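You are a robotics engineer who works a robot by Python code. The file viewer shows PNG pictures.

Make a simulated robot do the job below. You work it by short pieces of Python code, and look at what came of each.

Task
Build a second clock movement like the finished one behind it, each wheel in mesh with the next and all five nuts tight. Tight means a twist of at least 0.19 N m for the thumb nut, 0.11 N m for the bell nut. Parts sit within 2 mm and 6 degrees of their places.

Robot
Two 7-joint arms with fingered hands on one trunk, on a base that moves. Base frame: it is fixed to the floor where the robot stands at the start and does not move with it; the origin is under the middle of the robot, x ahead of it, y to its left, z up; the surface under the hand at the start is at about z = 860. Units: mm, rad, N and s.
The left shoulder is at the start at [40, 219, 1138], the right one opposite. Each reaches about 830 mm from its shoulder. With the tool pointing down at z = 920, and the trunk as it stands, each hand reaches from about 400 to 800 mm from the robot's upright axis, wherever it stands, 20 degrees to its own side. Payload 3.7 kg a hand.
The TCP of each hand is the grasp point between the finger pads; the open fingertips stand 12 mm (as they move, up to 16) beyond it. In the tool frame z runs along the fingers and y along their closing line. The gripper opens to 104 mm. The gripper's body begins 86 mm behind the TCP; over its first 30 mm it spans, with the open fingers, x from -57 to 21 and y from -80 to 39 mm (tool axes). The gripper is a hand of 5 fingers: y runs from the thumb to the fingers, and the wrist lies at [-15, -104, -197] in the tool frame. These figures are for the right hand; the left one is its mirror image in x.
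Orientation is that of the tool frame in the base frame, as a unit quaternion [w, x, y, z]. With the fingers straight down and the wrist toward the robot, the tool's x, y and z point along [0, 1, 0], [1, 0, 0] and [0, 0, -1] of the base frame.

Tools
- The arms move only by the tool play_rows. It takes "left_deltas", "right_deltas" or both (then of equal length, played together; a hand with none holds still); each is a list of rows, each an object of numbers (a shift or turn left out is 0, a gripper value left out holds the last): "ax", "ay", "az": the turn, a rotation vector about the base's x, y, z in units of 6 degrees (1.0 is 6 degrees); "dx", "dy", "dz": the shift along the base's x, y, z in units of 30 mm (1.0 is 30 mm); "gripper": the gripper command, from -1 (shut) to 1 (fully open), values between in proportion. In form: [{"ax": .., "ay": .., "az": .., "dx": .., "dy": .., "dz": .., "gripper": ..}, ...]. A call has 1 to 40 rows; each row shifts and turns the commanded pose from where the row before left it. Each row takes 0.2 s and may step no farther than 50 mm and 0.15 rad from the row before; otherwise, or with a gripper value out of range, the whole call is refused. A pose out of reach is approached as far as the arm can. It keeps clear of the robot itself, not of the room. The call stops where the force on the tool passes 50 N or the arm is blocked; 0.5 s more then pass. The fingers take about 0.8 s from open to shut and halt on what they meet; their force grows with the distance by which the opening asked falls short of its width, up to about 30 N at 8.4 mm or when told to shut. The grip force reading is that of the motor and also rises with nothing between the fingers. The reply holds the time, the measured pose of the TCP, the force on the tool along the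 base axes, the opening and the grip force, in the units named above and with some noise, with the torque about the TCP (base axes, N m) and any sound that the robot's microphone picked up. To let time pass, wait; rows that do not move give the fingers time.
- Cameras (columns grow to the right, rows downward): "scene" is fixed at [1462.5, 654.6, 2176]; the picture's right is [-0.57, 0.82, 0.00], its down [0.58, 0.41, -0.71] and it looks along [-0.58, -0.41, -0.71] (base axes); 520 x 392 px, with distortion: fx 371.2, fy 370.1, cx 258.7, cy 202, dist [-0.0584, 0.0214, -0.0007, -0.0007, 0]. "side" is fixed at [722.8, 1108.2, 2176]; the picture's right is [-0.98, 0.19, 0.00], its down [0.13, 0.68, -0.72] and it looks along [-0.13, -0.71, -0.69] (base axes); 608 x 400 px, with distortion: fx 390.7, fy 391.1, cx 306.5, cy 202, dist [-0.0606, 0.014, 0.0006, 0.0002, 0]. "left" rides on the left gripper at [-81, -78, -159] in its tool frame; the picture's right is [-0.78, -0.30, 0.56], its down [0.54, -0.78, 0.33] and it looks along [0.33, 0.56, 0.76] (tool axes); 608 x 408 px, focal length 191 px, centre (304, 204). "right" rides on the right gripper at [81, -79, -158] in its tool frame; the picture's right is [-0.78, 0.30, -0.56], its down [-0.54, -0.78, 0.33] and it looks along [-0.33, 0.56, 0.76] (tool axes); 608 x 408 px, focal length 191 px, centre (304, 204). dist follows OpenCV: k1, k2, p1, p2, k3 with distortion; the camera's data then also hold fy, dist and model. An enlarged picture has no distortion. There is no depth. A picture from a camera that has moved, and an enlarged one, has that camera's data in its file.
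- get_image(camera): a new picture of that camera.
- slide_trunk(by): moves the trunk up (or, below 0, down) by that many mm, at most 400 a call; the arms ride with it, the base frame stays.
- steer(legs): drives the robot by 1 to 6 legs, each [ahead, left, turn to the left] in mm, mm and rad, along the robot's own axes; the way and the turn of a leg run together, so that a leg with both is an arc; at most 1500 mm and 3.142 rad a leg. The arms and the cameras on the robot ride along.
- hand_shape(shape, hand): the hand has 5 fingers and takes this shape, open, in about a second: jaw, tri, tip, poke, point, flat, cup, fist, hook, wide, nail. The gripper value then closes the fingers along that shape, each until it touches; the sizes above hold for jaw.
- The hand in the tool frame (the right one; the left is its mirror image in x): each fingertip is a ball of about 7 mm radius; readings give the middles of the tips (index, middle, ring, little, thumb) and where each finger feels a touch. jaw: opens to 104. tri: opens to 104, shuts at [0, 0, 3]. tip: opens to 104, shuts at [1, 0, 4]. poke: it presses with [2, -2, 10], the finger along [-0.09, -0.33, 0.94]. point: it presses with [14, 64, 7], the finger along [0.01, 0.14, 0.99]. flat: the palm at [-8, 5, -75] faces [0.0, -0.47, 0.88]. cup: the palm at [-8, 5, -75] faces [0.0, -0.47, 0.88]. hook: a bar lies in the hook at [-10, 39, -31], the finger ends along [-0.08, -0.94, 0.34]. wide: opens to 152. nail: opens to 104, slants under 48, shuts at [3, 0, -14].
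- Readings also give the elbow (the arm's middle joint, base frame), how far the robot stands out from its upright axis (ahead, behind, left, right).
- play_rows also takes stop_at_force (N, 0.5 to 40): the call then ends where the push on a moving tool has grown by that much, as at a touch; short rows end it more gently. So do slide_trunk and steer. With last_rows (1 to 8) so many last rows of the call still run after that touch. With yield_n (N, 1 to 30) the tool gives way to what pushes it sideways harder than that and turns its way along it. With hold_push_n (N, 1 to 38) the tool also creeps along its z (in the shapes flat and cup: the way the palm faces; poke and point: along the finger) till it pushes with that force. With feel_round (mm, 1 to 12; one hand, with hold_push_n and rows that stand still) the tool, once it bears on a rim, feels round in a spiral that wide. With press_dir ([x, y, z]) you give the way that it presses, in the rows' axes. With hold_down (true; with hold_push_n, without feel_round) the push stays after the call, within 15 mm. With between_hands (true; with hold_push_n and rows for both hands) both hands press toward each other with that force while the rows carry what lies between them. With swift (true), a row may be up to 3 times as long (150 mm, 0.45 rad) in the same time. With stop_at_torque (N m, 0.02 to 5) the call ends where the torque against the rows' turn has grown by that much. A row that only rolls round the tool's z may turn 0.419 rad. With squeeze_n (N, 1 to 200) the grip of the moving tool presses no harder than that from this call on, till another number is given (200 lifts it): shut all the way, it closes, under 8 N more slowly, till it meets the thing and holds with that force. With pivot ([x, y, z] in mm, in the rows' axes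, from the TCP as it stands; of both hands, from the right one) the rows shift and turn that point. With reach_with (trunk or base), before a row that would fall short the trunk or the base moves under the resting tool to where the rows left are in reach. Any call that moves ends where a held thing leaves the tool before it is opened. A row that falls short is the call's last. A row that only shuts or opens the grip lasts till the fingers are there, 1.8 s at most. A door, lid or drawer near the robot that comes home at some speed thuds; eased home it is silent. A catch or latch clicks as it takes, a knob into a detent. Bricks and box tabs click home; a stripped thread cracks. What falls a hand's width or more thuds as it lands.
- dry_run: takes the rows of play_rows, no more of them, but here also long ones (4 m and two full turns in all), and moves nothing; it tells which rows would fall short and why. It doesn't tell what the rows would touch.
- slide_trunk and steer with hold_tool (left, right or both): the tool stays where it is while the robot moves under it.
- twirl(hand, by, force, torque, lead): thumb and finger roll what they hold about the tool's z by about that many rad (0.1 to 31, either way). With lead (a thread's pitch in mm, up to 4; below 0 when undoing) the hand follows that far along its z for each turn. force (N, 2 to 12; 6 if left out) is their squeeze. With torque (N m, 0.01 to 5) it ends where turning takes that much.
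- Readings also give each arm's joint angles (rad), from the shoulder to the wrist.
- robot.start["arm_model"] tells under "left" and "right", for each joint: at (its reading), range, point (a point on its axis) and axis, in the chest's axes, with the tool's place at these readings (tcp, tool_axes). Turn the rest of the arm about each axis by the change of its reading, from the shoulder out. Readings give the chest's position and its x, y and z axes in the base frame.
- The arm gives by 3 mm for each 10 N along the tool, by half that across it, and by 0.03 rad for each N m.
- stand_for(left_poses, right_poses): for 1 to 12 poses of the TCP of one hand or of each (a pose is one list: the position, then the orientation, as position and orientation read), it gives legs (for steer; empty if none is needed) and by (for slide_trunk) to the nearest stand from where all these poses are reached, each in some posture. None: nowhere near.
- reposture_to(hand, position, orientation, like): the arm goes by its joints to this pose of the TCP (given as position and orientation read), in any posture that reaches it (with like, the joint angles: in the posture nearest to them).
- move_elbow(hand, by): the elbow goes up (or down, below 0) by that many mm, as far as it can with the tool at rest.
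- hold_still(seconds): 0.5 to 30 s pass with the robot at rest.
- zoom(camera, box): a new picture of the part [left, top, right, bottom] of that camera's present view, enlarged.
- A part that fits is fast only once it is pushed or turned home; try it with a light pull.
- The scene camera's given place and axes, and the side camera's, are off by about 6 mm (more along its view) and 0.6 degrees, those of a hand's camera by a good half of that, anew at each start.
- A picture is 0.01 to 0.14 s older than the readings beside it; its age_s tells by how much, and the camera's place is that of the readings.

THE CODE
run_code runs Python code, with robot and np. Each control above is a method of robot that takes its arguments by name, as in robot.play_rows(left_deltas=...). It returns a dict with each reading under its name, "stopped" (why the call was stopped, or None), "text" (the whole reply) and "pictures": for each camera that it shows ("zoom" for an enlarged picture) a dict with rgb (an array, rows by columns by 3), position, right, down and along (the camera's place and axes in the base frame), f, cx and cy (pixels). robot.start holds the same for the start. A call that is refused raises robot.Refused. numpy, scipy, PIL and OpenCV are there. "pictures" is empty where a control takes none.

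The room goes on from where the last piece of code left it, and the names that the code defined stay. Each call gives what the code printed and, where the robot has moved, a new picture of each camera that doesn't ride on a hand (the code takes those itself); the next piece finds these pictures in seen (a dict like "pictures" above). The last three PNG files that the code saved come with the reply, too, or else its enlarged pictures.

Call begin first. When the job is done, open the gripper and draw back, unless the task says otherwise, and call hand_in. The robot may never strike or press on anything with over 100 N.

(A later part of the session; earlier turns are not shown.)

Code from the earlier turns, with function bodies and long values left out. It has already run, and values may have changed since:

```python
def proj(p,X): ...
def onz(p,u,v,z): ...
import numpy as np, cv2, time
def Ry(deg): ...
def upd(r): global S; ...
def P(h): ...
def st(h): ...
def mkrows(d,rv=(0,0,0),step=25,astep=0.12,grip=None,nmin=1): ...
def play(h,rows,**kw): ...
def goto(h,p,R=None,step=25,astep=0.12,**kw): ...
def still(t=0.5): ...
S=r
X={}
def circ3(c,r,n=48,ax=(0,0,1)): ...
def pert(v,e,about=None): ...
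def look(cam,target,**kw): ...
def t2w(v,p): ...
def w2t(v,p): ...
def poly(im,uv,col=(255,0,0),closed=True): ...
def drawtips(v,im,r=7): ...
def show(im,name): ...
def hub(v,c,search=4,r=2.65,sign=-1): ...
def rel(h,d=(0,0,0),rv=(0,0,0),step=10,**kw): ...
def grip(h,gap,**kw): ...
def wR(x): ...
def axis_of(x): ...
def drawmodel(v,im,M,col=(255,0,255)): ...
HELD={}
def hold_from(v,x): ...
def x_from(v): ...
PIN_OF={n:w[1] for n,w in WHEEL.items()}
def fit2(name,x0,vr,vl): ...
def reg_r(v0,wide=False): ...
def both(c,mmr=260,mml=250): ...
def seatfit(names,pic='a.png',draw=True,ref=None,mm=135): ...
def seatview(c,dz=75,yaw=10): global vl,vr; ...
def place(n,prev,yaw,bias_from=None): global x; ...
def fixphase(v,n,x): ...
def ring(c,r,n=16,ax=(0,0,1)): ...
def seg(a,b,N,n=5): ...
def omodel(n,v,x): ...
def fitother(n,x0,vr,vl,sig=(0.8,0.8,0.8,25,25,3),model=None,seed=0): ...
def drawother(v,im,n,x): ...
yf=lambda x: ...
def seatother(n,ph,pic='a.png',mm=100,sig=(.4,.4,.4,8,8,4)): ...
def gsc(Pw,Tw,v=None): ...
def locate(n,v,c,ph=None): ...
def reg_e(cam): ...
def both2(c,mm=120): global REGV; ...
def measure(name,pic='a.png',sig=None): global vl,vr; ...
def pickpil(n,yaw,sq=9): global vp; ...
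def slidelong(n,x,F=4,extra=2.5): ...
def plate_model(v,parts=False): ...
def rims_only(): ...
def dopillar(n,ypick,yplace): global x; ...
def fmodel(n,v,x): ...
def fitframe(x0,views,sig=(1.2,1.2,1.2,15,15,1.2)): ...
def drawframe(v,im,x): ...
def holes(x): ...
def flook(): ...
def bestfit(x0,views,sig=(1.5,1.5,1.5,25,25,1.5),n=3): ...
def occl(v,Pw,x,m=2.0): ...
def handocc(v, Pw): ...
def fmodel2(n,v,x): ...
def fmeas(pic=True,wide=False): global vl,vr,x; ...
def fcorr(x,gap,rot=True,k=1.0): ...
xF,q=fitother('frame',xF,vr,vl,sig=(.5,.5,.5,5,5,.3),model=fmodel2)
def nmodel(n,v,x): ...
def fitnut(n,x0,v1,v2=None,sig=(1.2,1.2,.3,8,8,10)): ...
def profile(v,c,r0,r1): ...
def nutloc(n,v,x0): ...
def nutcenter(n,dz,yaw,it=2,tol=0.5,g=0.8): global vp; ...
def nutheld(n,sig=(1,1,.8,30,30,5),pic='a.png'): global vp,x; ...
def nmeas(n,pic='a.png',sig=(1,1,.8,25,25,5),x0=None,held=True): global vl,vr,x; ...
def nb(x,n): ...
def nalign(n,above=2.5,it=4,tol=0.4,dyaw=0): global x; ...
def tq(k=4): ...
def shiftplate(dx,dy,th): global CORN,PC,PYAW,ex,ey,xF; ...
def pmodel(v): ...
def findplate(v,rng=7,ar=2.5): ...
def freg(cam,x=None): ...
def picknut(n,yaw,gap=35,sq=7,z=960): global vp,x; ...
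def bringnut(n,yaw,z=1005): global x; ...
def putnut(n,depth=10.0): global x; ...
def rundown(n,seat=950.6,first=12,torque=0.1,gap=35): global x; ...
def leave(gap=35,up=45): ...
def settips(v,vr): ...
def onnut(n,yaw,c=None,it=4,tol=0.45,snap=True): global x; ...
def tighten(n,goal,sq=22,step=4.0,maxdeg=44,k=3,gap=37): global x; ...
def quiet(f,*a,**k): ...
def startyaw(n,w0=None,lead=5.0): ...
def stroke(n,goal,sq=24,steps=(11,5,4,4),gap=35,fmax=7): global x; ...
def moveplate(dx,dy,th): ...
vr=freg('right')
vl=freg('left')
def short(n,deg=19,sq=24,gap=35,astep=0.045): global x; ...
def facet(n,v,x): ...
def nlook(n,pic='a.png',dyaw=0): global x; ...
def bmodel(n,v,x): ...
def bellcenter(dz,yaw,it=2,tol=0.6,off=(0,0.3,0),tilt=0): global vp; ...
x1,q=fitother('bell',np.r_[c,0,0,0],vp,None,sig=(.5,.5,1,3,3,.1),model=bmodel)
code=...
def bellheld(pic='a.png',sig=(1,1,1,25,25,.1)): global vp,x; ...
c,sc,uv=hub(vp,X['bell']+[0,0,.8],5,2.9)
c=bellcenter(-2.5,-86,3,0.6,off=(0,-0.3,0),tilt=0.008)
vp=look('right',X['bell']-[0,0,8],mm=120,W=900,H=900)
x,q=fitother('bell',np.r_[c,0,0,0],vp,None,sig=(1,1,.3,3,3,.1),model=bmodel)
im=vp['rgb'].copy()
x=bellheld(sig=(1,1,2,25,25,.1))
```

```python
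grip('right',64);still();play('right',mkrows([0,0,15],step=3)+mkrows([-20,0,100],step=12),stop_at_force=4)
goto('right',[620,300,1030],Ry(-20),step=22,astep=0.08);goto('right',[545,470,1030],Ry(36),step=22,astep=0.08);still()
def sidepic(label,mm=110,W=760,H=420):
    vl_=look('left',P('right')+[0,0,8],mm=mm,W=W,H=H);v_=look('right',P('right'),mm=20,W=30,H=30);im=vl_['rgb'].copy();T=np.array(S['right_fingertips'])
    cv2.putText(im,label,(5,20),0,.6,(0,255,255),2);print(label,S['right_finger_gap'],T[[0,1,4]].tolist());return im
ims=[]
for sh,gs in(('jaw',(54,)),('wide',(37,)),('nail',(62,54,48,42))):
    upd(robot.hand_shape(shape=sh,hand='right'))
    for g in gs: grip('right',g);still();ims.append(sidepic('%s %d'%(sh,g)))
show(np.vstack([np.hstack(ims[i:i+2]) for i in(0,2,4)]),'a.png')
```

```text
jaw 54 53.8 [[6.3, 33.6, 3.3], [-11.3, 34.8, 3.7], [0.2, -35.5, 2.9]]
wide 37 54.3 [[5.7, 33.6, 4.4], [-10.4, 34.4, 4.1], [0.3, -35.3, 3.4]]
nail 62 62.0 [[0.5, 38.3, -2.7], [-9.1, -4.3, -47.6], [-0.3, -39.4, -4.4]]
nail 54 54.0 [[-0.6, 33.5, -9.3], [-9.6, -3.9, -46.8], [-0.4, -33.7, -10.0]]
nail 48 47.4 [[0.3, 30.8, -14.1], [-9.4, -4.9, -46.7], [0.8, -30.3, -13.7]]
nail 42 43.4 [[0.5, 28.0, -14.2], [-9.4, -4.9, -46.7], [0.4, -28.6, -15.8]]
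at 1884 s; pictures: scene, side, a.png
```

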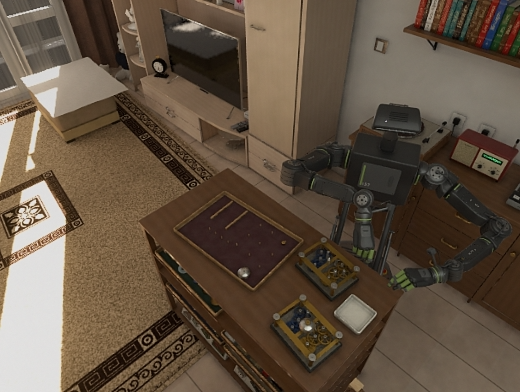

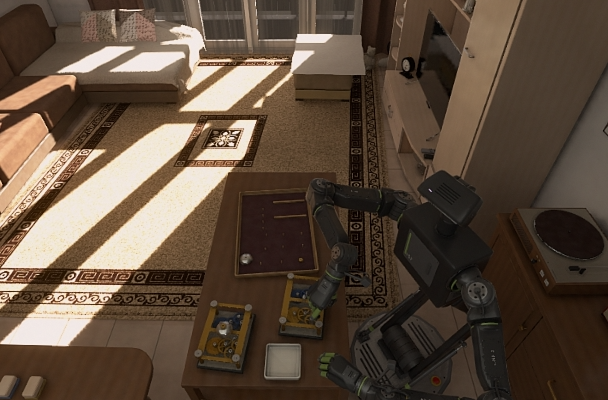

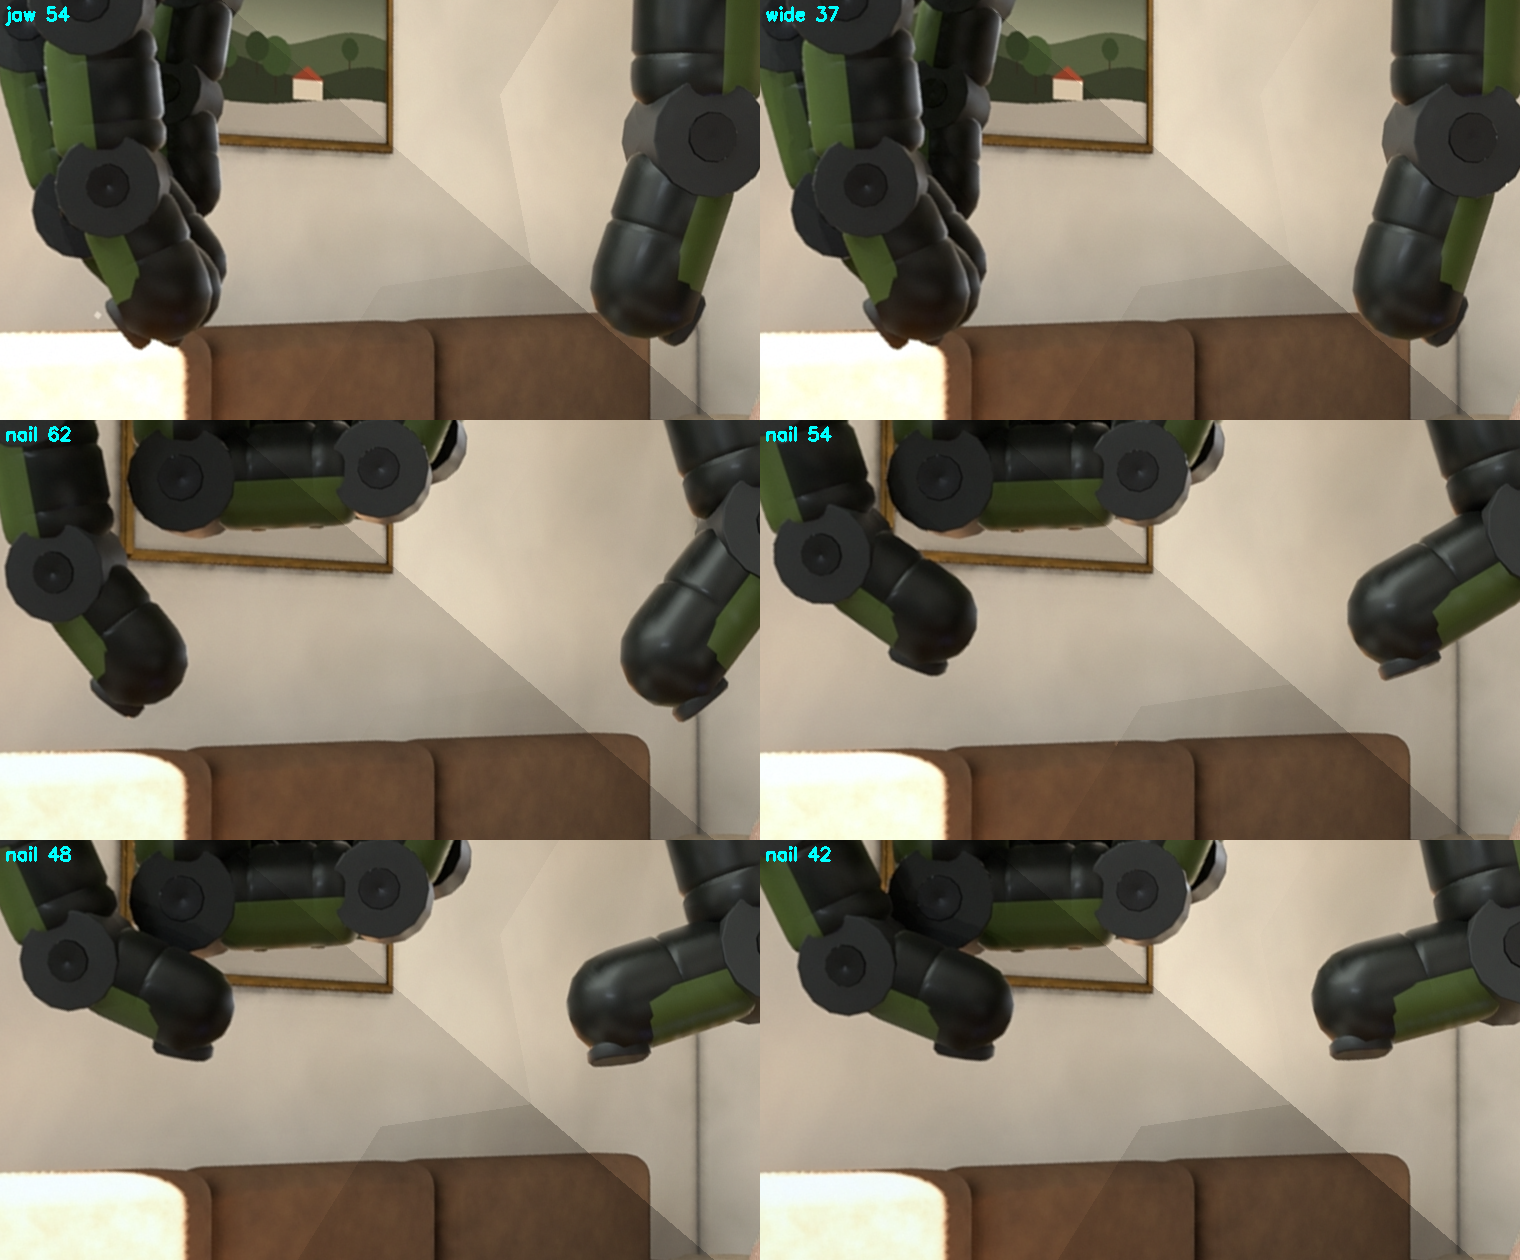

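```python
grip('right',57);goto('right',[620,300,1030],Ry(-20),step=22,astep=0.08);goto('right',[788,75,960],Ry(-86),step=20,astep=0.08);goto('right',[788,75,905],Ry(-86),step=10);still()
print(S['right_finger_gap'],S['right_fingertips'])
X['bell']=np.array([788,74.8,883.8])
c=bellcenter(8,-86,1,1.0,off=(0,-0.3,0));c=bellcenter(-11,-86,3,0.6,off=(0,-0.3,0));st('right')
play('right',mkrows([0,0,-9],step=0.4),stop_at_force=2);still();st('right');print(S.get('right_touch'),S['right_fingertips'])
vp=look('right',X['bell']-[0,0,8],mm=120,W=900,H=900);settips(vp,vp);x,q=fitother('bell',np.r_[c,0,0,0],vp,None,sig=(1,1,.3,3,3,.1),model=bmodel);x[3:5]=0;hold_from(vp,x);print(HELD['c'],q)
im=vp['rgb'].copy();drawtips(vp,im);drawmodel(vp,im,bmodel('bell',vp,x),(255,0,0));show(im,'a.png')
```

```text
56.9 [[0.2, 34.6, -6.9], [-9.4, -4.9, -46.7], [-25.0, -7.1, -55.9], [-37.8, -7.8, -61.7], [0.5, -35.4, -8.4]]
  center [787.11  75.83 883.8 ] sc 5.9 d [  2.66  -0.32 -16.11] rv [ 1.88 -0.78  4.17]
  center [788.44  76.2  883.8 ] sc 7.1 d [ 0.01 -0.38  1.1 ] rv [ 1.17 -1.57  2.91]
  center [788.44  76.2  883.8 ] sc 7.1 d [  0.01  -0.38 -17.9 ] rv [ 1.17 -1.57  2.91]
  center [788.06  75.49 883.8 ] sc 9.0 d [-0.36 -0.66 -0.58] rv [ 2.05 -1.53  3.11]
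  center [787.54  74.68 883.8 ] sc 9.0 d [-0.53 -0.53 -0.27] rv [ 0.8  -1.59  2.44]
  center [787.87  74.75 883.8 ] sc 9.2 d [ 0.53 -0.29  0.33] rv [ 2.31 -1.16  3.56]
right p [788.4  74.7 871.4] yaw -86.2 zaxis [0.0, -0.004, -1.0] F [0.22, -0.08, -0.2] T [0.0, -0.02, 0.01] gap 56.9 gf 0.1 t 1901.5
STOPPED: stopped in row 18 (right hand): the force on the tool changed by as much as was asked; the commanded pose now lies on the row's line, as far along as the tool got
  >> stopped in row 18 (right hand): the force on the tool changed by as much as was asked; the commanded pose now lies on the row's line, as far along as the tool got
right p [789.   76.3 867.2] yaw -86.2 zaxis [0.0, -0.004, -1.0] F [0.4, -0.16, 0.43] T [0.01, -0.01, -0.04] gap 57.1 gf 0.0 t 1906.1
[None, None, None, None, [-5.7, -34.6, 1.4]] [[0.2, 34.6, -6.9], [-9.4, -4.9, -46.7], [-25.0, -7.1, -55.9], [-37.8, -7.8, -61.7], [0.7, -36.9, -8.3]]
[ -0.54   0.12 -16.72] 0.7407319
at 1906 s; pictures: scene, side, a.png
```

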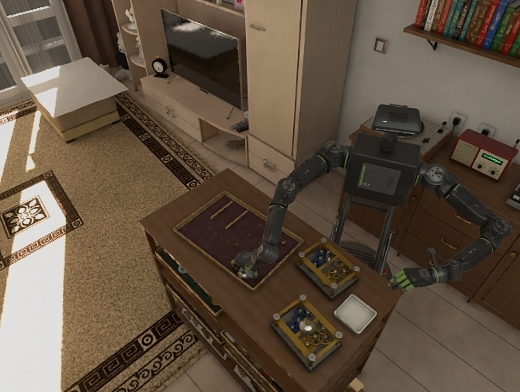

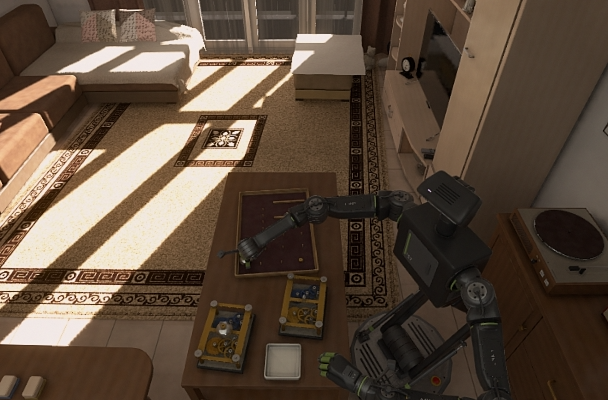

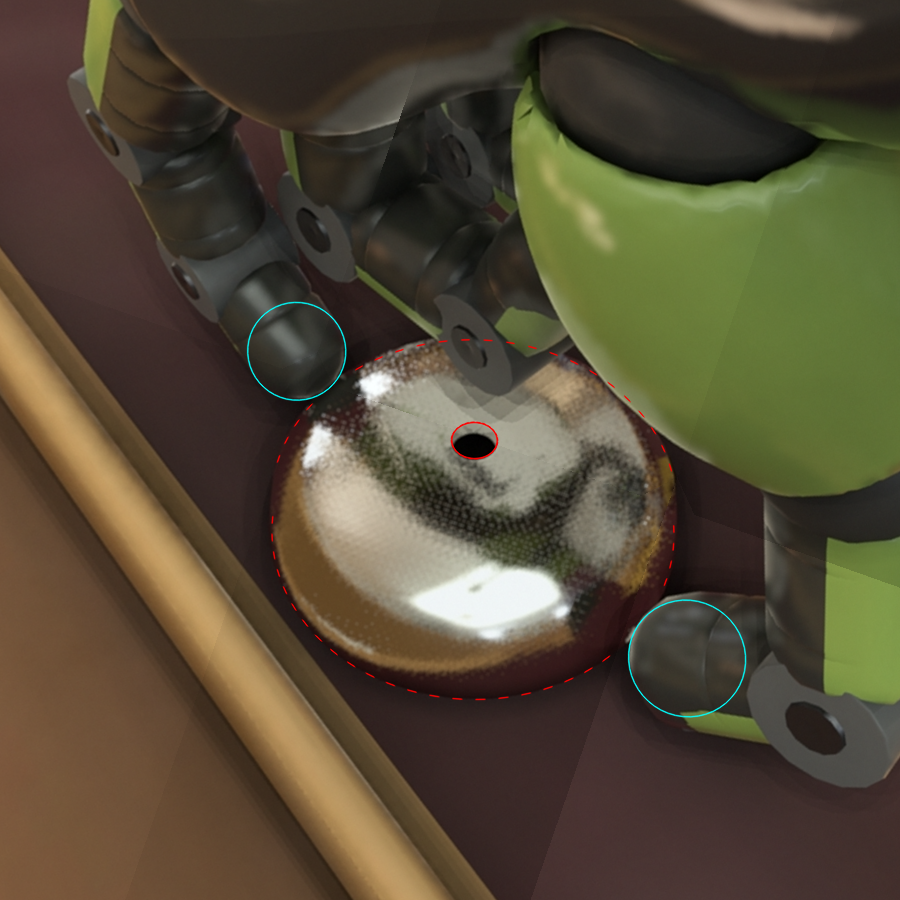

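```python
def rep(l):
    T=S['right_fingertips'];print(l,'z',P('right')[2],'F',S.get('right_mean force',S['right_ft_force']),'gap',S['right_finger_gap'],'gf',S['right_finger_force'],'\n    tips',T[0],T[1],T[4],'\n    touch',S.get('right_touch'))
grip('right',53,squeeze_n=12);still();rep('53')
play('right',mkrows([0,0,-5],step=0.4),stop_at_force=3);still();rep('down')
grip('right',49.5);still();rep('49.5')
play('right',[{}]*10,hold_push_n=10,hold_down=True);rep('push10')
vp=look('right',X['bell']-[0,0,8],mm=120,W=900,H=900);settips(vp,vp);x,q=fitother('bell',np.r_[x[:3],0,0,0],vp,None,sig=(1,1,.3,3,3,.1),model=bmodel);x[3:5]=0;hold_from(vp,x);print(HELD['c'],q)
im=vp['rgb'].copy();drawtips(vp,im);drawmodel(vp,im,bmodel('bell',vp,x),(255,0,0));show(im,'a.png')
```

```text
53 z 866.7 F [0.28, -0.08, 1.61] gap 54.1 gf 4.9 
    tips [0.1, 30.5, -9.1] [-9.2, -4.6, -54.1] [-0.1, -31.6, -10.1] 
    touch [[1.3, 26.0, -4.3], None, None, None, [-0.8, -26.1, -5.1]]
STOPPED: stopped in row 9 (right hand): the held thing left the tool; the commanded pose is now the measured one
  >> stopped in row 9 (right hand): the held thing left the tool; the commanded pose is now the measured one
down z 862.5 F [-0.39, 0.11, 0.34] gap 52.9 gf 0.0 
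    tips [0.4, 34.2, -9.0] [-8.7, -3.7, -46.4] [0.4, -33.8, -11.5] 
    touch [[3.8, 32.5, -1.9], None, None, None, None]
49.5 z 863.7 F [-0.48, -0.47, 0.82] gap 52.0 gf 10.7 
    tips [1.5, 29.8, -10.9] [-8.9, -3.8, -55.2] [0.2, -30.7, -12.2] 
    touch [[1.0, 25.5, -7.9], None, None, None, [-1.8, -27.1, -6.2]]
push10 z 860.7 F [-0.14, 0.07, 7.79] gap 50.7 gf 3.7 
    tips [0.8, 31.4, -12.4] [-9.2, -3.1, -56.2] [1.2, -32.5, -13.2] 
    touch [[1.9, 27.0, -8.0], None, None, None, [-1.9, -28.3, -8.0]]
[ -1.15   1.71 -23.16] 0.5048714
at 1914 s; pictures: scene, side, a.png
```

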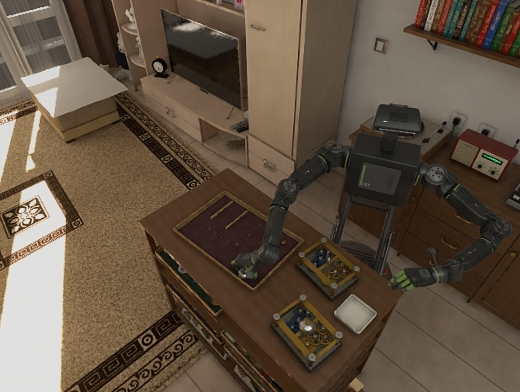

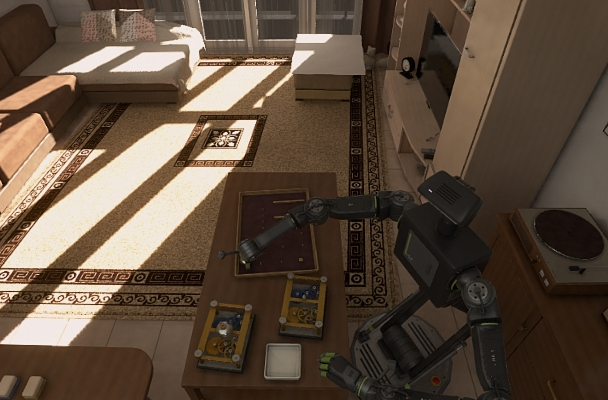

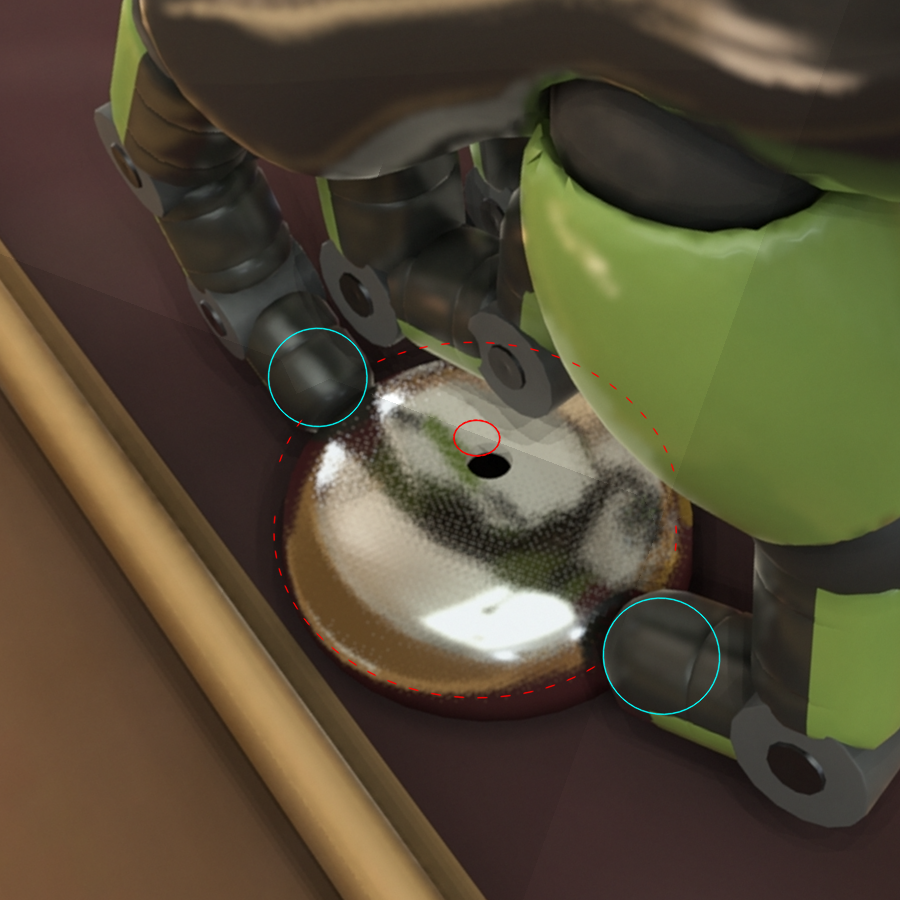

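```python
c,sc,uv=hub(vp,x[:3]+[0,0,-1],6,2.9)
for z in(880,882,884):
    c0=onz(vp,uv[0],uv[1],z);x1,q=fitother('bell',np.r_[c0,0,0,0],vp,None,sig=(.8,.8,1.2,4,4,.1),model=bmodel);print(x1,q,w2t(vp,x1[:3]))
print(vp['pt'])
v=look('right',t2w(vp,[0,-30,-8]),mm=36,W=700,H=700);v2=look('right',t2w(vp,[0,29,-8]),mm=36,W=700,H=700);show(np.hstack([v2['rgb'],v['rgb']]),'a.png')
```

```text
[785.6   75.52 876.53 -20.1   -1.3   -0.  ] 0.638947 [ -2.66   0.69 -15.88]
[787.82  77.8  882.86 -11.04  -0.74  -0.  ] 0.67229426 [ -0.26  -1.43 -22.21]
[787.87  77.86 882.98  -9.92  -0.9   -0.  ] 0.67510533 [ -0.2   -1.48 -22.33]
[788.28  76.34 860.65]
at 1914 s; pictures: a.png
```

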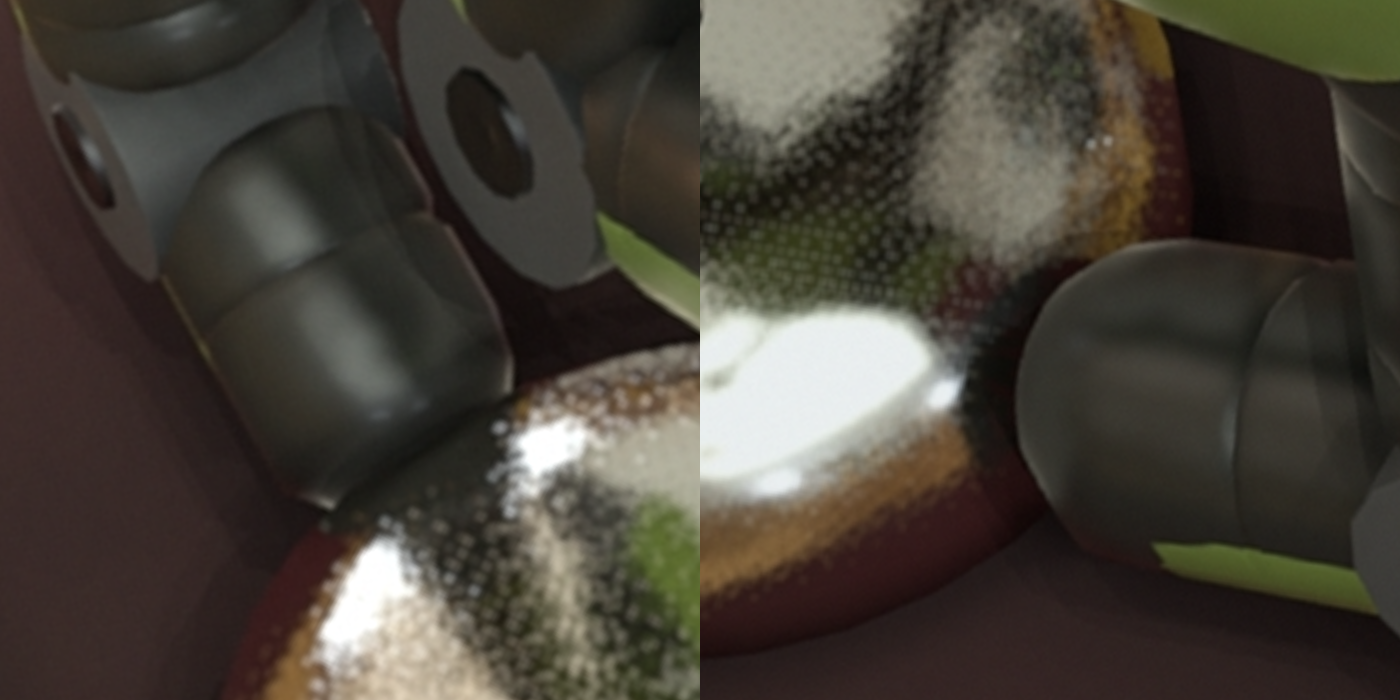

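```python
x=x1.copy();x[3:5]=0;hold_from(vp,x)
r=play('right',[{'gripper':-1.0}]+[{}]*4,squeeze_n=20,hold_push_n=10,hold_down=True);rep('shut')
g0=S['right_finger_gap']
for i in range(4):
    play('right',mkrows([0,0,2],step=1.0));rep('up')
    if S['right_finger_gap']<g0-4: break
still();x=bellheld(sig=(1,1,1.5,25,25,.1))
```

```text
shut z 860.5 F [-0.68, -0.04, 9.74] gap 49.7 gf 19.6 
    tips [1.1, 30.4, -13.6] [-9.1, -1.5, -57.6] [0.4, -31.2, -13.5] 
    touch [[2.0, 27.3, -10.0], None, None, None, [-1.8, -26.7, -6.4]]
up z 860.8 F [0.2, 1.0, 5.5] gap 49.7 gf 19.7 
    tips [1.1, 30.4, -13.6] [-9.1, -1.5, -57.6] [0.4, -31.2, -13.5] 
    touch [[1.7, 26.8, -9.4], None, None, None, [-1.8, -25.8, -6.3]]
up z 860.9 F [0.4, 0.0, 4.0] gap 49.8 gf 20.4 
    tips [1.1, 30.4, -13.6] [-9.1, -1.5, -57.6] [0.4, -31.2, -13.5] 
    touch [[1.7, 27.3, -10.0], None, None, None, [-2.2, -25.4, -5.8]]
up z 860.9 F [-0.6, 0.5, 1.6] gap 49.6 gf 20.1 
    tips [1.1, 30.4, -13.6] [-9.1, -1.5, -57.6] [0.4, -31.2, -13.5] 
    touch [[0.8, 25.5, -9.0], None, None, None, [-1.3, -26.4, -5.4]]
up z 862.2 F [0.3, 0.0, 0.0] gap 50.2 gf 19.7 
    tips [1.1, 30.4, -13.6] [-9.1, -1.5, -57.6] [0.4, -31.2, -13.5] 
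    touch [[0.6, 28.4, -8.0], None, None, None, [-2.4, -25.2, -6.2]]
  held [789.    75.62 883.05 -17.68  20.26  -0.09] sc 0.74 in tool [  0.3   -1.03 -21.53] gap 50.2 gf 20.0 [[1.1, 27.4, -8.0], None, None, None, [-2.4, -26.0, -5.9]] F [-0.11, -0.06, -0.34]
at 1918 s; pictures: scene, side, a.png
```

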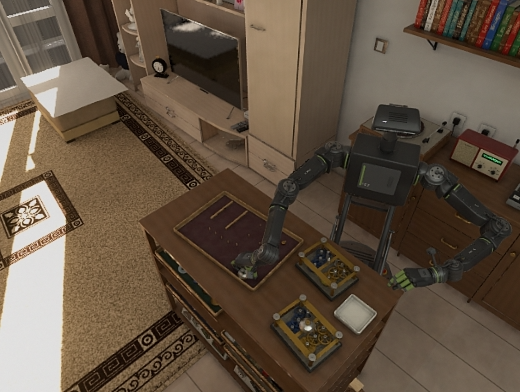

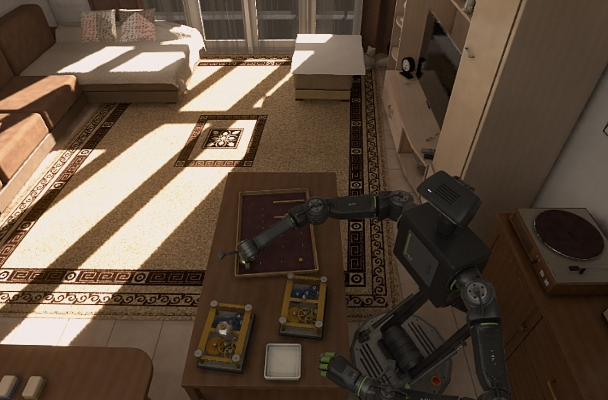

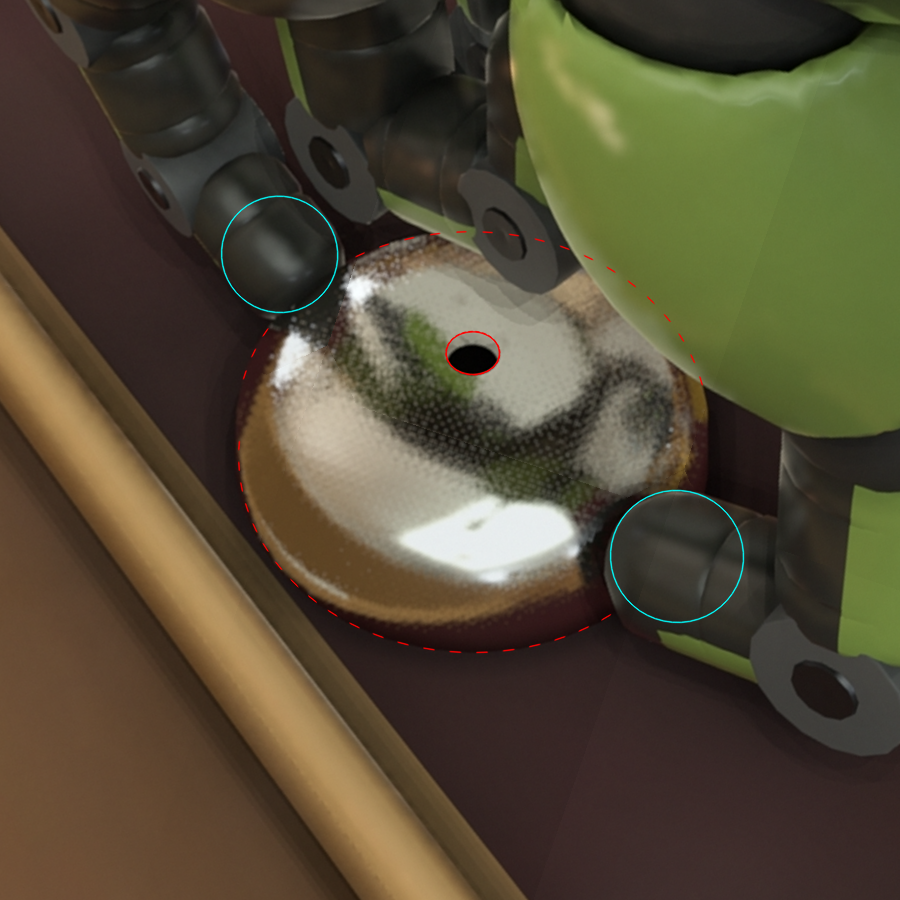

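```python
play('right',mkrows([0,0,5],step=1.0));still();rep('up');x=bellheld(sig=(1,1,1.5,25,25,.1),pic='b.png')
for i in range(2):
    still(2.0);x=bellheld(sig=(1,1,1.5,25,25,.1))
```

```text
up z 867.2 F [-0.46, 0.36, -0.7] gap 50.2 gf 20.1 
    tips [1.1, 30.4, -13.6] [-9.1, -1.5, -57.6] [0.4, -31.2, -13.5] 
    touch [[-0.4, 25.8, -7.1], None, None, None, [-2.4, -25.9, -5.6]]
  held [787.59  74.77 890.27   6.19  22.45  -0.11] sc 0.79 in tool [  1.16  -0.75 -21.28] gap 50.2 gf 20.1 [[-0.4, 25.8, -7.1], None, None, None, [-2.4, -25.9, -5.6]] F [-0.46, 0.36, -0.7]
  held [787.6   74.85 890.26   6.25  20.84  -0.1 ] sc 0.79 in tool [  1.17  -0.76 -21.27] gap 50.2 gf 20.0 [[-0.2, 26.9, -6.9], None, None, None, [-1.4, -26.0, -4.8]] F [0.03, -0.07, -0.62]
  held [787.68  73.35 889.74  53.67  13.77  -0.1 ] sc 0.77 in tool [  1.15   0.76 -20.75] gap 47.5 gf 20.0 [[-0.5, 26.8, -5.8], None, None, None, [-1.7, -26.0, -6.3]] F [0.07, -0.07, -0.54]
at 1923 s; pictures: scene, side, b.png, a.png
```

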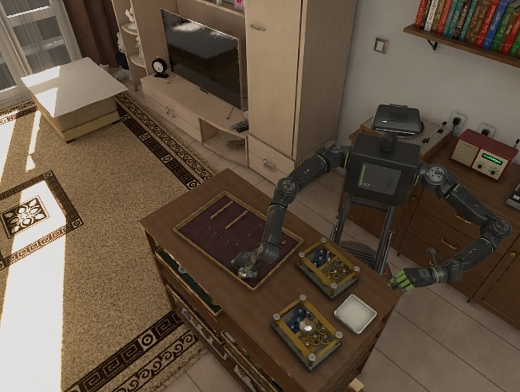

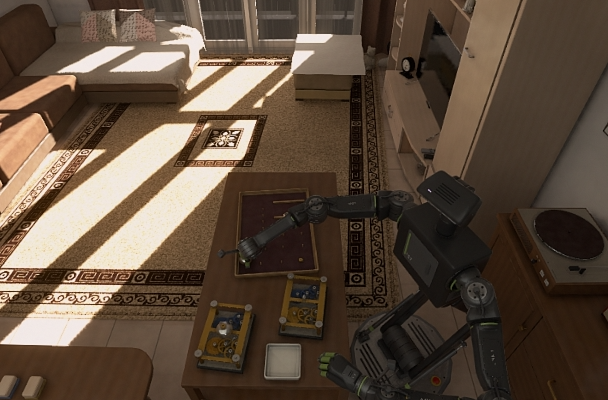

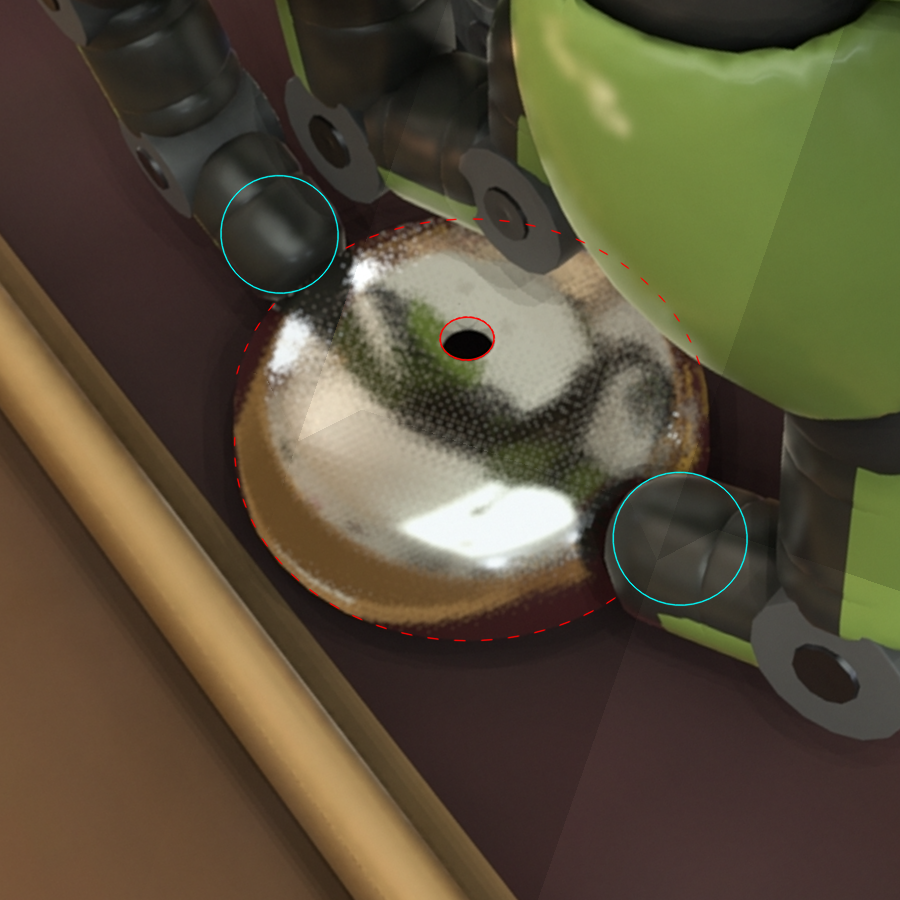

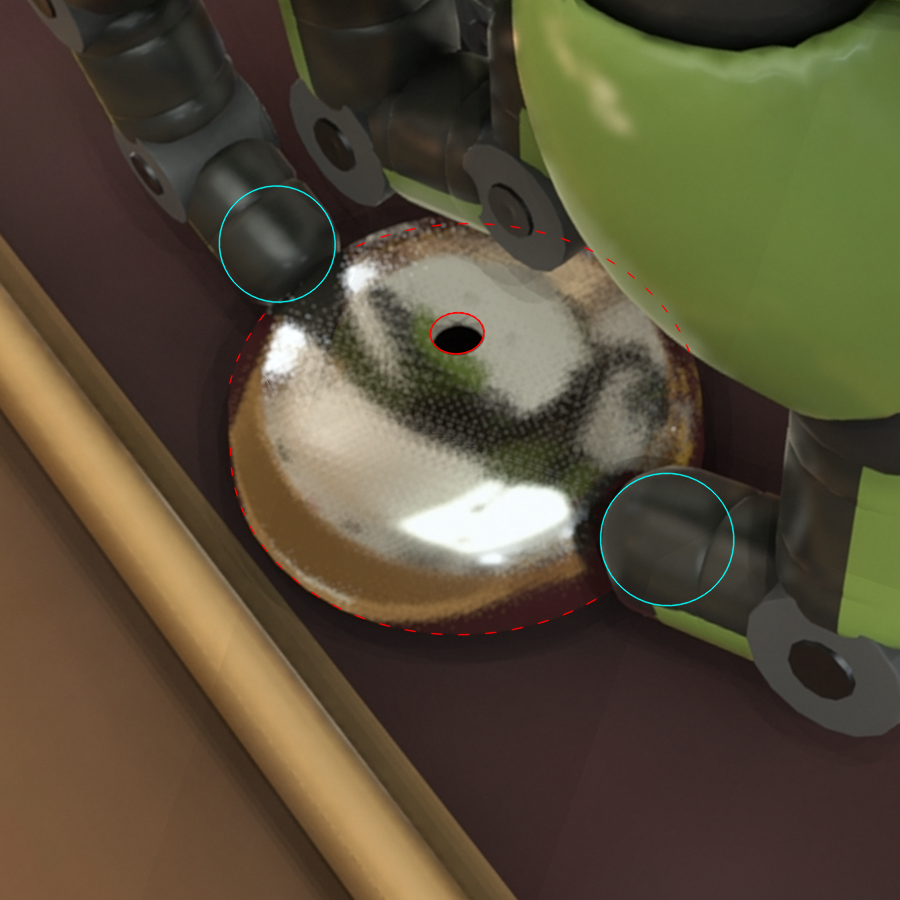

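```python
for i in range(4):
    still(3.0);rep('wait');x=bellheld(sig=(1,1,1.5,25,25,.1))
    if S['right_finger_gap']<44: break
else:
    play('right',mkrows([-12,0,0],step=4)+mkrows([0,10,0],step=4)+mkrows([0,-10,0],step=4));still();rep('moved');x=bellheld(sig=(1,1,1.5,25,25,.1))
```

```text
wait z 867.1 F [-0.05, 0.04, -0.48] gap 47.5 gf 20.1 
    tips [1.1, 31.1, -11.2] [-8.8, -1.6, -59.0] [1.1, -30.1, -12.8] 
    touch [[-0.1, 27.2, -5.2], None, None, None, [-1.8, -25.0, -6.1]]
  held [787.67  73.35 889.73  53.33  13.33  -0.1 ] sc 0.77 in tool [  1.14   0.76 -20.74] gap 47.5 gf 20.1 [[-0.1, 27.2, -5.2], None, None, None, [-1.8, -25.0, -6.1]] F [-0.05, 0.04, -0.48]
wait z 867.1 F [-0.07, 0.13, -0.6] gap 50.4 gf 20.1 
    tips [1.3, 29.6, -11.6] [-8.8, -1.6, -59.0] [0.5, -30.3, -12.6] 
    touch [[1.2, 27.2, -6.4], None, None, None, [-2.1, -26.6, -4.8]]
  held [787.57  73.86 889.36  45.29   7.49  -0.1 ] sc 0.76 in tool [  1.08   0.23 -20.47] gap 50.4 gf 20.1 [[1.2, 27.2, -6.4], None, None, None, [-2.1, -26.6, -4.8]] F [-0.07, 0.13, -0.6]
wait z 867.1 F [-0.09, 0.02, -0.63] gap 50.7 gf 20.3 
    tips [1.3, 29.6, -11.6] [-8.8, -1.6, -59.0] [0.5, -30.3, -12.6] 
    touch [[0.2, 26.5, -6.5], None, None, None, [-2.5, -26.1, -4.9]]
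  held [787.55  73.89 889.37  44.     7.16  -0.1 ] sc 0.76 in tool [  1.06   0.2  -20.48] gap 50.7 gf 20.3 [[0.2, 26.5, -6.5], None, None, None, [-2.5, -26.1, -4.9]] F [-0.09, 0.02, -0.63]
wait z 867.1 F [0.11, 0.2, -0.62] gap 50.7 gf 20.0 
    tips [1.3, 29.6, -11.6] [-8.8, -1.6, -59.0] [0.1, -30.6, -12.8] 
    touch [[-1.6, 27.0, -6.3], None, None, None, [-2.7, -26.5, -4.6]]
  held [787.41  74.15 889.49  38.83  31.88  -0.1 ] sc 0.75 in tool [  0.94  -0.06 -20.6 ] gap 50.7 gf 20.0 [[-1.6, 27.0, -6.3], None, None, None, [-2.7, -26.5, -4.6]] F [0.11, 0.2, -0.62]
moved z 868.2 F [-0.32, -0.21, -0.1] gap 50.7 gf 19.6 
    tips [1.3, 29.6, -11.6] [-8.8, -1.6, -59.0] [0.1, -30.7, -12.6] 
    touch [[-1.7, 27.1, -6.5], None, None, None, [-2.0, -26.1, -5.6]]
  held [776.82  74.78 885.88  30.66  31.88  -0.06] sc 0.69 in tool [  1.15  -0.13 -20.52] gap 50.7 gf 19.6 [[-1.7, 27.1, -6.5], None, None, None, [-2.0, -26.1, -5.6]] F [-0.32, -0.21, -0.1]
at 1938 s; pictures: scene, side, a.png
```

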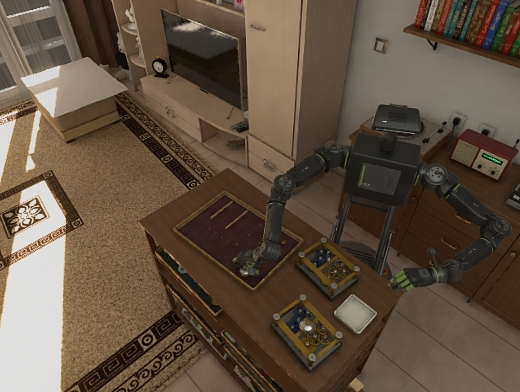

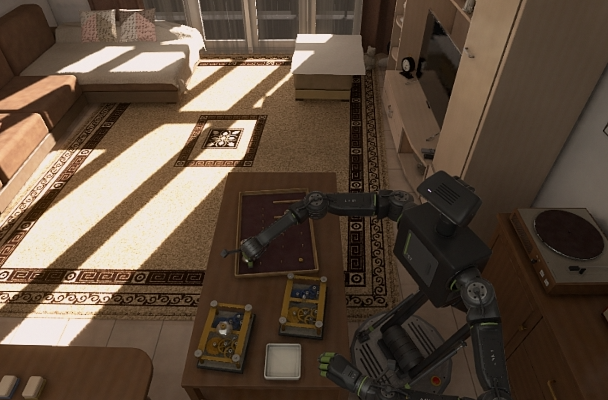

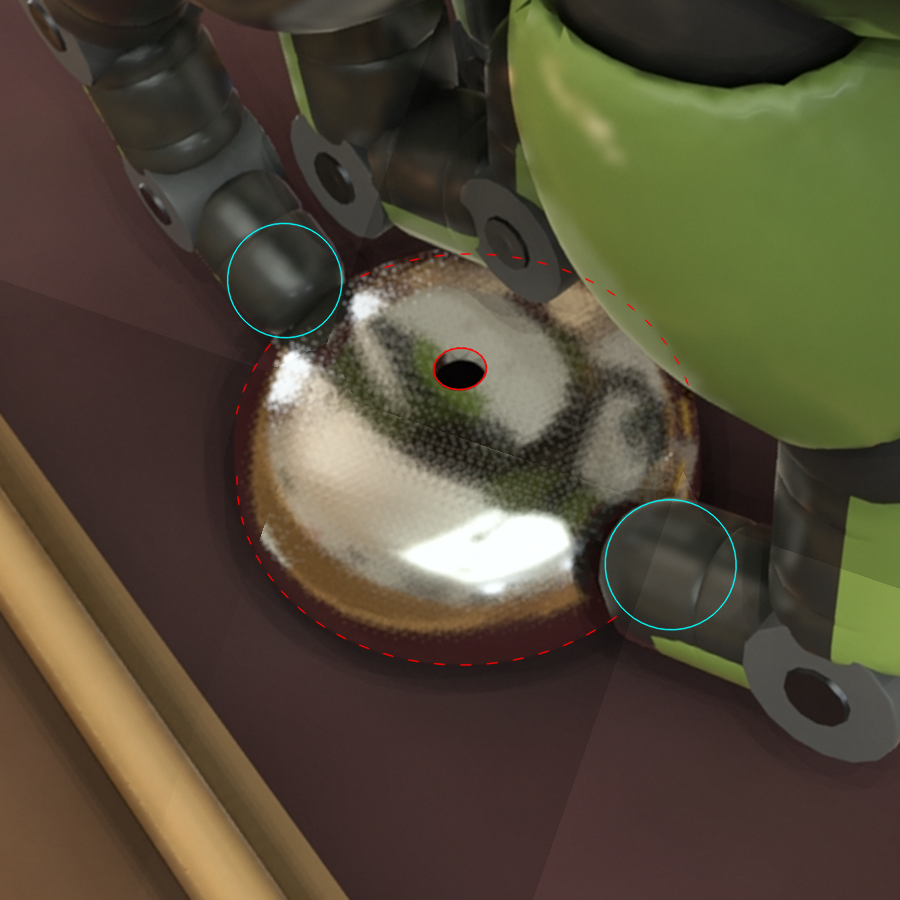

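```python
X['ST']=np.r_[xF[:2],974.3];PIN_OF['bell']='ST';PIN_OF['bellnut']='ST';print(X['ST'],P('right'))
play('right',mkrows([-10,0,28],step=5),stop_at_force=5);goto('right',[660,130,900],Ry(-30),step=14,astep=0.07,stop_at_force=5);still();x=bellheld(sig=(1,1,1,25,25,.1),pic='b.png')
if HELD['c'][2]<-19.3 and S['right_finger_gap']>46 and np.linalg.norm(x[3:5])<120:
    goto('right',[640,150,995],Ry(0),step=14,astep=0.07);goto('right',[X['ST'][0],X['ST'][1],990],Ry(35),step=16,astep=0.06,stop_at_force=5);still();x=bellheld(sig=(1,1,1,25,25,.1))
```

```text
[589.19 354.11 974.3 ] [776.5  77.2 868.2]
  held [659.39 129.54 916.56  23.57  54.38  55.87] sc 0.78 in tool [  0.75   0.35 -19.23] gap 50.7 gf 19.9 [[-1.3, 26.8, -5.2], None, None, None, [-2.2, -25.5, -4.8]] F [-0.05, 0.05, -0.89]
at 1945 s; pictures: scene, side, b.png
```

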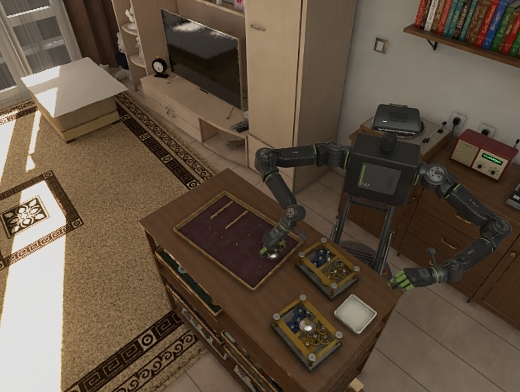

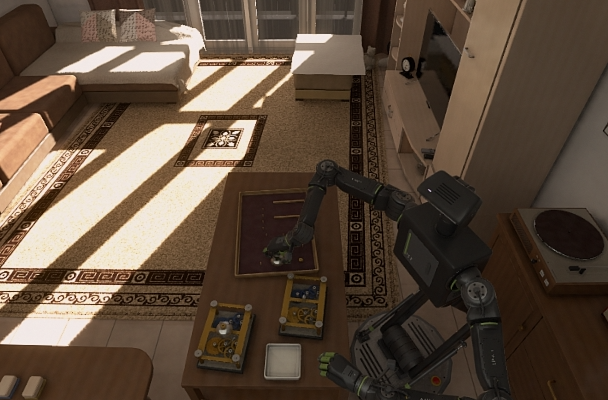

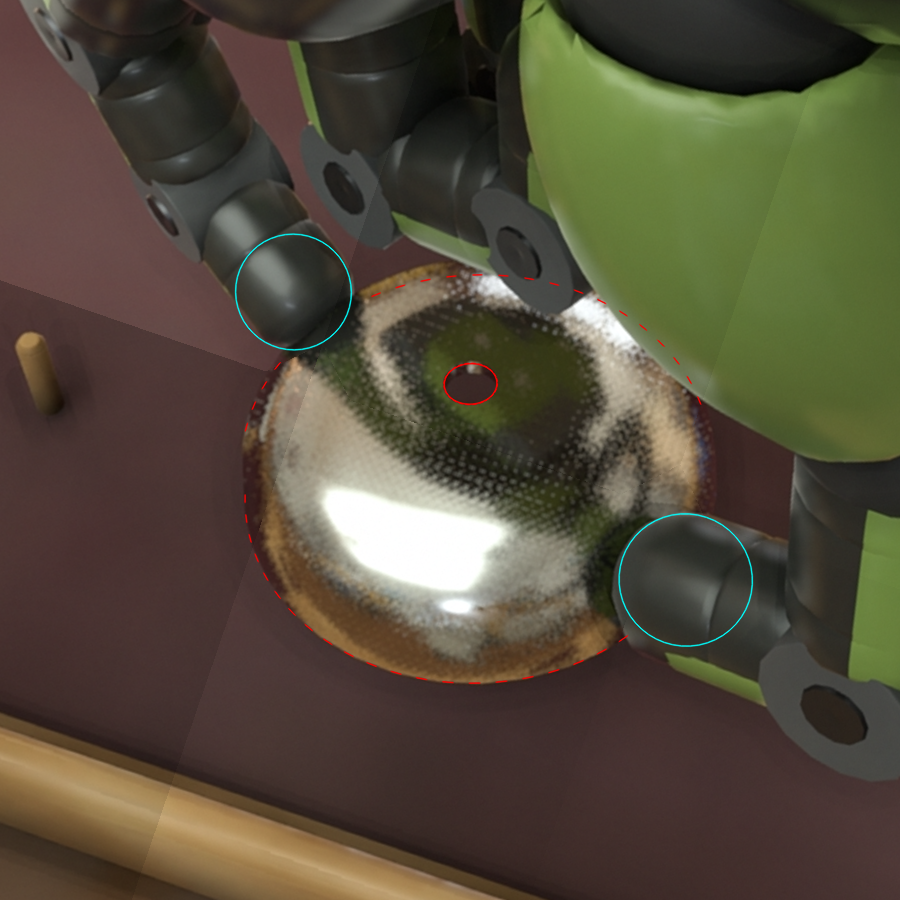

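```python
code='''
BPROF=np.array([[27.6,-18.3],[27.2,-11.8],[20.5,-3.3],[8.0,-0.2]])
def bmodel(n,v,x):
    R=wR(x);ax=R[:,2];W=lambda p:x[:3]+R@np.array(p,float);c=(v['position']-x[:3])@R;el=np.arcsin(c[2]/np.linalg.norm(c));E=[]
    E.append(ring(x[:3],2.9,32 if el>0.5 else 6,ax))
    Pw,Nw,Tw=[],[],[];pts=np.array([[r*np.cos(t),r*np.sin(t),z] for r,z in BPROF for t in np.radians(np.arange(0,360,2.))]);w=x[:3]+pts@R.T;uv=proj(v,w)
    h=cv2.convexHull(uv.astype(np.float32),returnPoints=False)[:,0];A=w[h];B=np.roll(A,-1,0);L=np.linalg.norm(proj(v,B)-proj(v,A),axis=1);s=np.r_[0,np.cumsum(L)];q=(np.arange(72)+.5)/72*s[-1];i=np.searchsorted(s,q)-1
    f=((q-s[i])/L[i])[:,None];p=A[i]+f*(B[i]-A[i]);T=(B[i]-A[i])/np.linalg.norm(B[i]-A[i],axis=1)[:,None];N=np.cross(T,p-v['position']);N/=np.linalg.norm(N,axis=1)[:,None]
    E.append([p,N,T]);M=[np.vstack(z) for z in zip(*E)]
    if 'tipsW' in v:
        d=M[0]-v['position'];L=np.linalg.norm(d,axis=1);d=d/L[:,None];o=np.zeros(len(d),bool)
        for cc,r in v['tipsW']:
            cc=cc-v['position'];s=d@cc;o|=(s<L+8)&(np.linalg.norm(cc-s[:,None]*d,axis=1)<r)
        M=[m[~o] for m in M]
    return M
def bmeas(pic='a.png',sig=(1,1,1,25,25,.1),x0=None):
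    global vr,vl,x
    pin=X['ST'];c=P('right')+[0,0,8];o=[]
    for cam in('right','left'):
        v=freg(cam,xF);w=look(cam,c,mm=100,W=800,H=800);o.append(pert(w,v['e'],w['tcp']))
    vr,vl=o;T=np.array(S['right_fingertips'])
    for w in o: w['tipsW']=[(t2w(vr,T[0]),8.5),(t2w(vr,T[4]),9.5),(t2w(vr,T[0]+[0,9,-4]),9),(t2w(vr,T[4]+[0,-10,-4]),10),(t2w(vr,[-9,2,-37]),11),(t2w(vr,[-9,15,-37]),10),(t2w(vr,[-5,-35,-70]),26)]
    if x0 is None: x0=x_from(vr)
    x,q=fitother('bell',x0,vr,vl,sig=sig,model=bmodel);hold_from(vr,x)
    print('  hole-stud',x[:3]-axis_of(x)*2-pin,'tilt',x[3:5],'top z %.2f'%x[2],'sc %.2f'%q,'in tool',HELD['c'],'F',S.get('right_mean force'),'gap',S['right_finger_gap'])
    ims=[]
    for w in(vr,vl):
        im=w['rgb'].copy();drawmodel(w,im,bmodel('bell',w,x),(255,0,0));poly(im,proj(w,circ3(pin,1.8,24)),(255,0,255));ims.append(im)
    show(np.hstack(ims),pic);return x
'''
open('lib32.py','a').write(code);exec(code)
x=bellheld(sig=(1,1,1,25,25,.1),pic='b.png')
goto('right',[640,150,995],Ry(0),step=14,astep=0.07);goto('right',[X['ST'][0],X['ST'][1],990],Ry(35),step=16,astep=0.06,stop_at_force=5);still()
x=bmeas(sig=(1.3,1.3,1.3,35,35,.1))
```

```text
held [659.52 128.98 915.89   7.12  38.33  55.87] sc 0.80 in tool [  0.33   0.75 -18.55] gap 50.7 gf 19.9 [[-1.3, 26.8, -5.2], None, None, None, [-2.2, -25.5, -4.8]] F [-0.05, 0.05, -0.89]
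  hole-stud [-1.81  0.84 33.79] tilt [-47.5   13.86] top z 1010.09 sc 1.61 in tool [  1.17   0.09 -20.13] F [-0.32, -0.37, -0.1] gap 50.7
at 1957 s; pictures: scene, side, b.png, a.png
```

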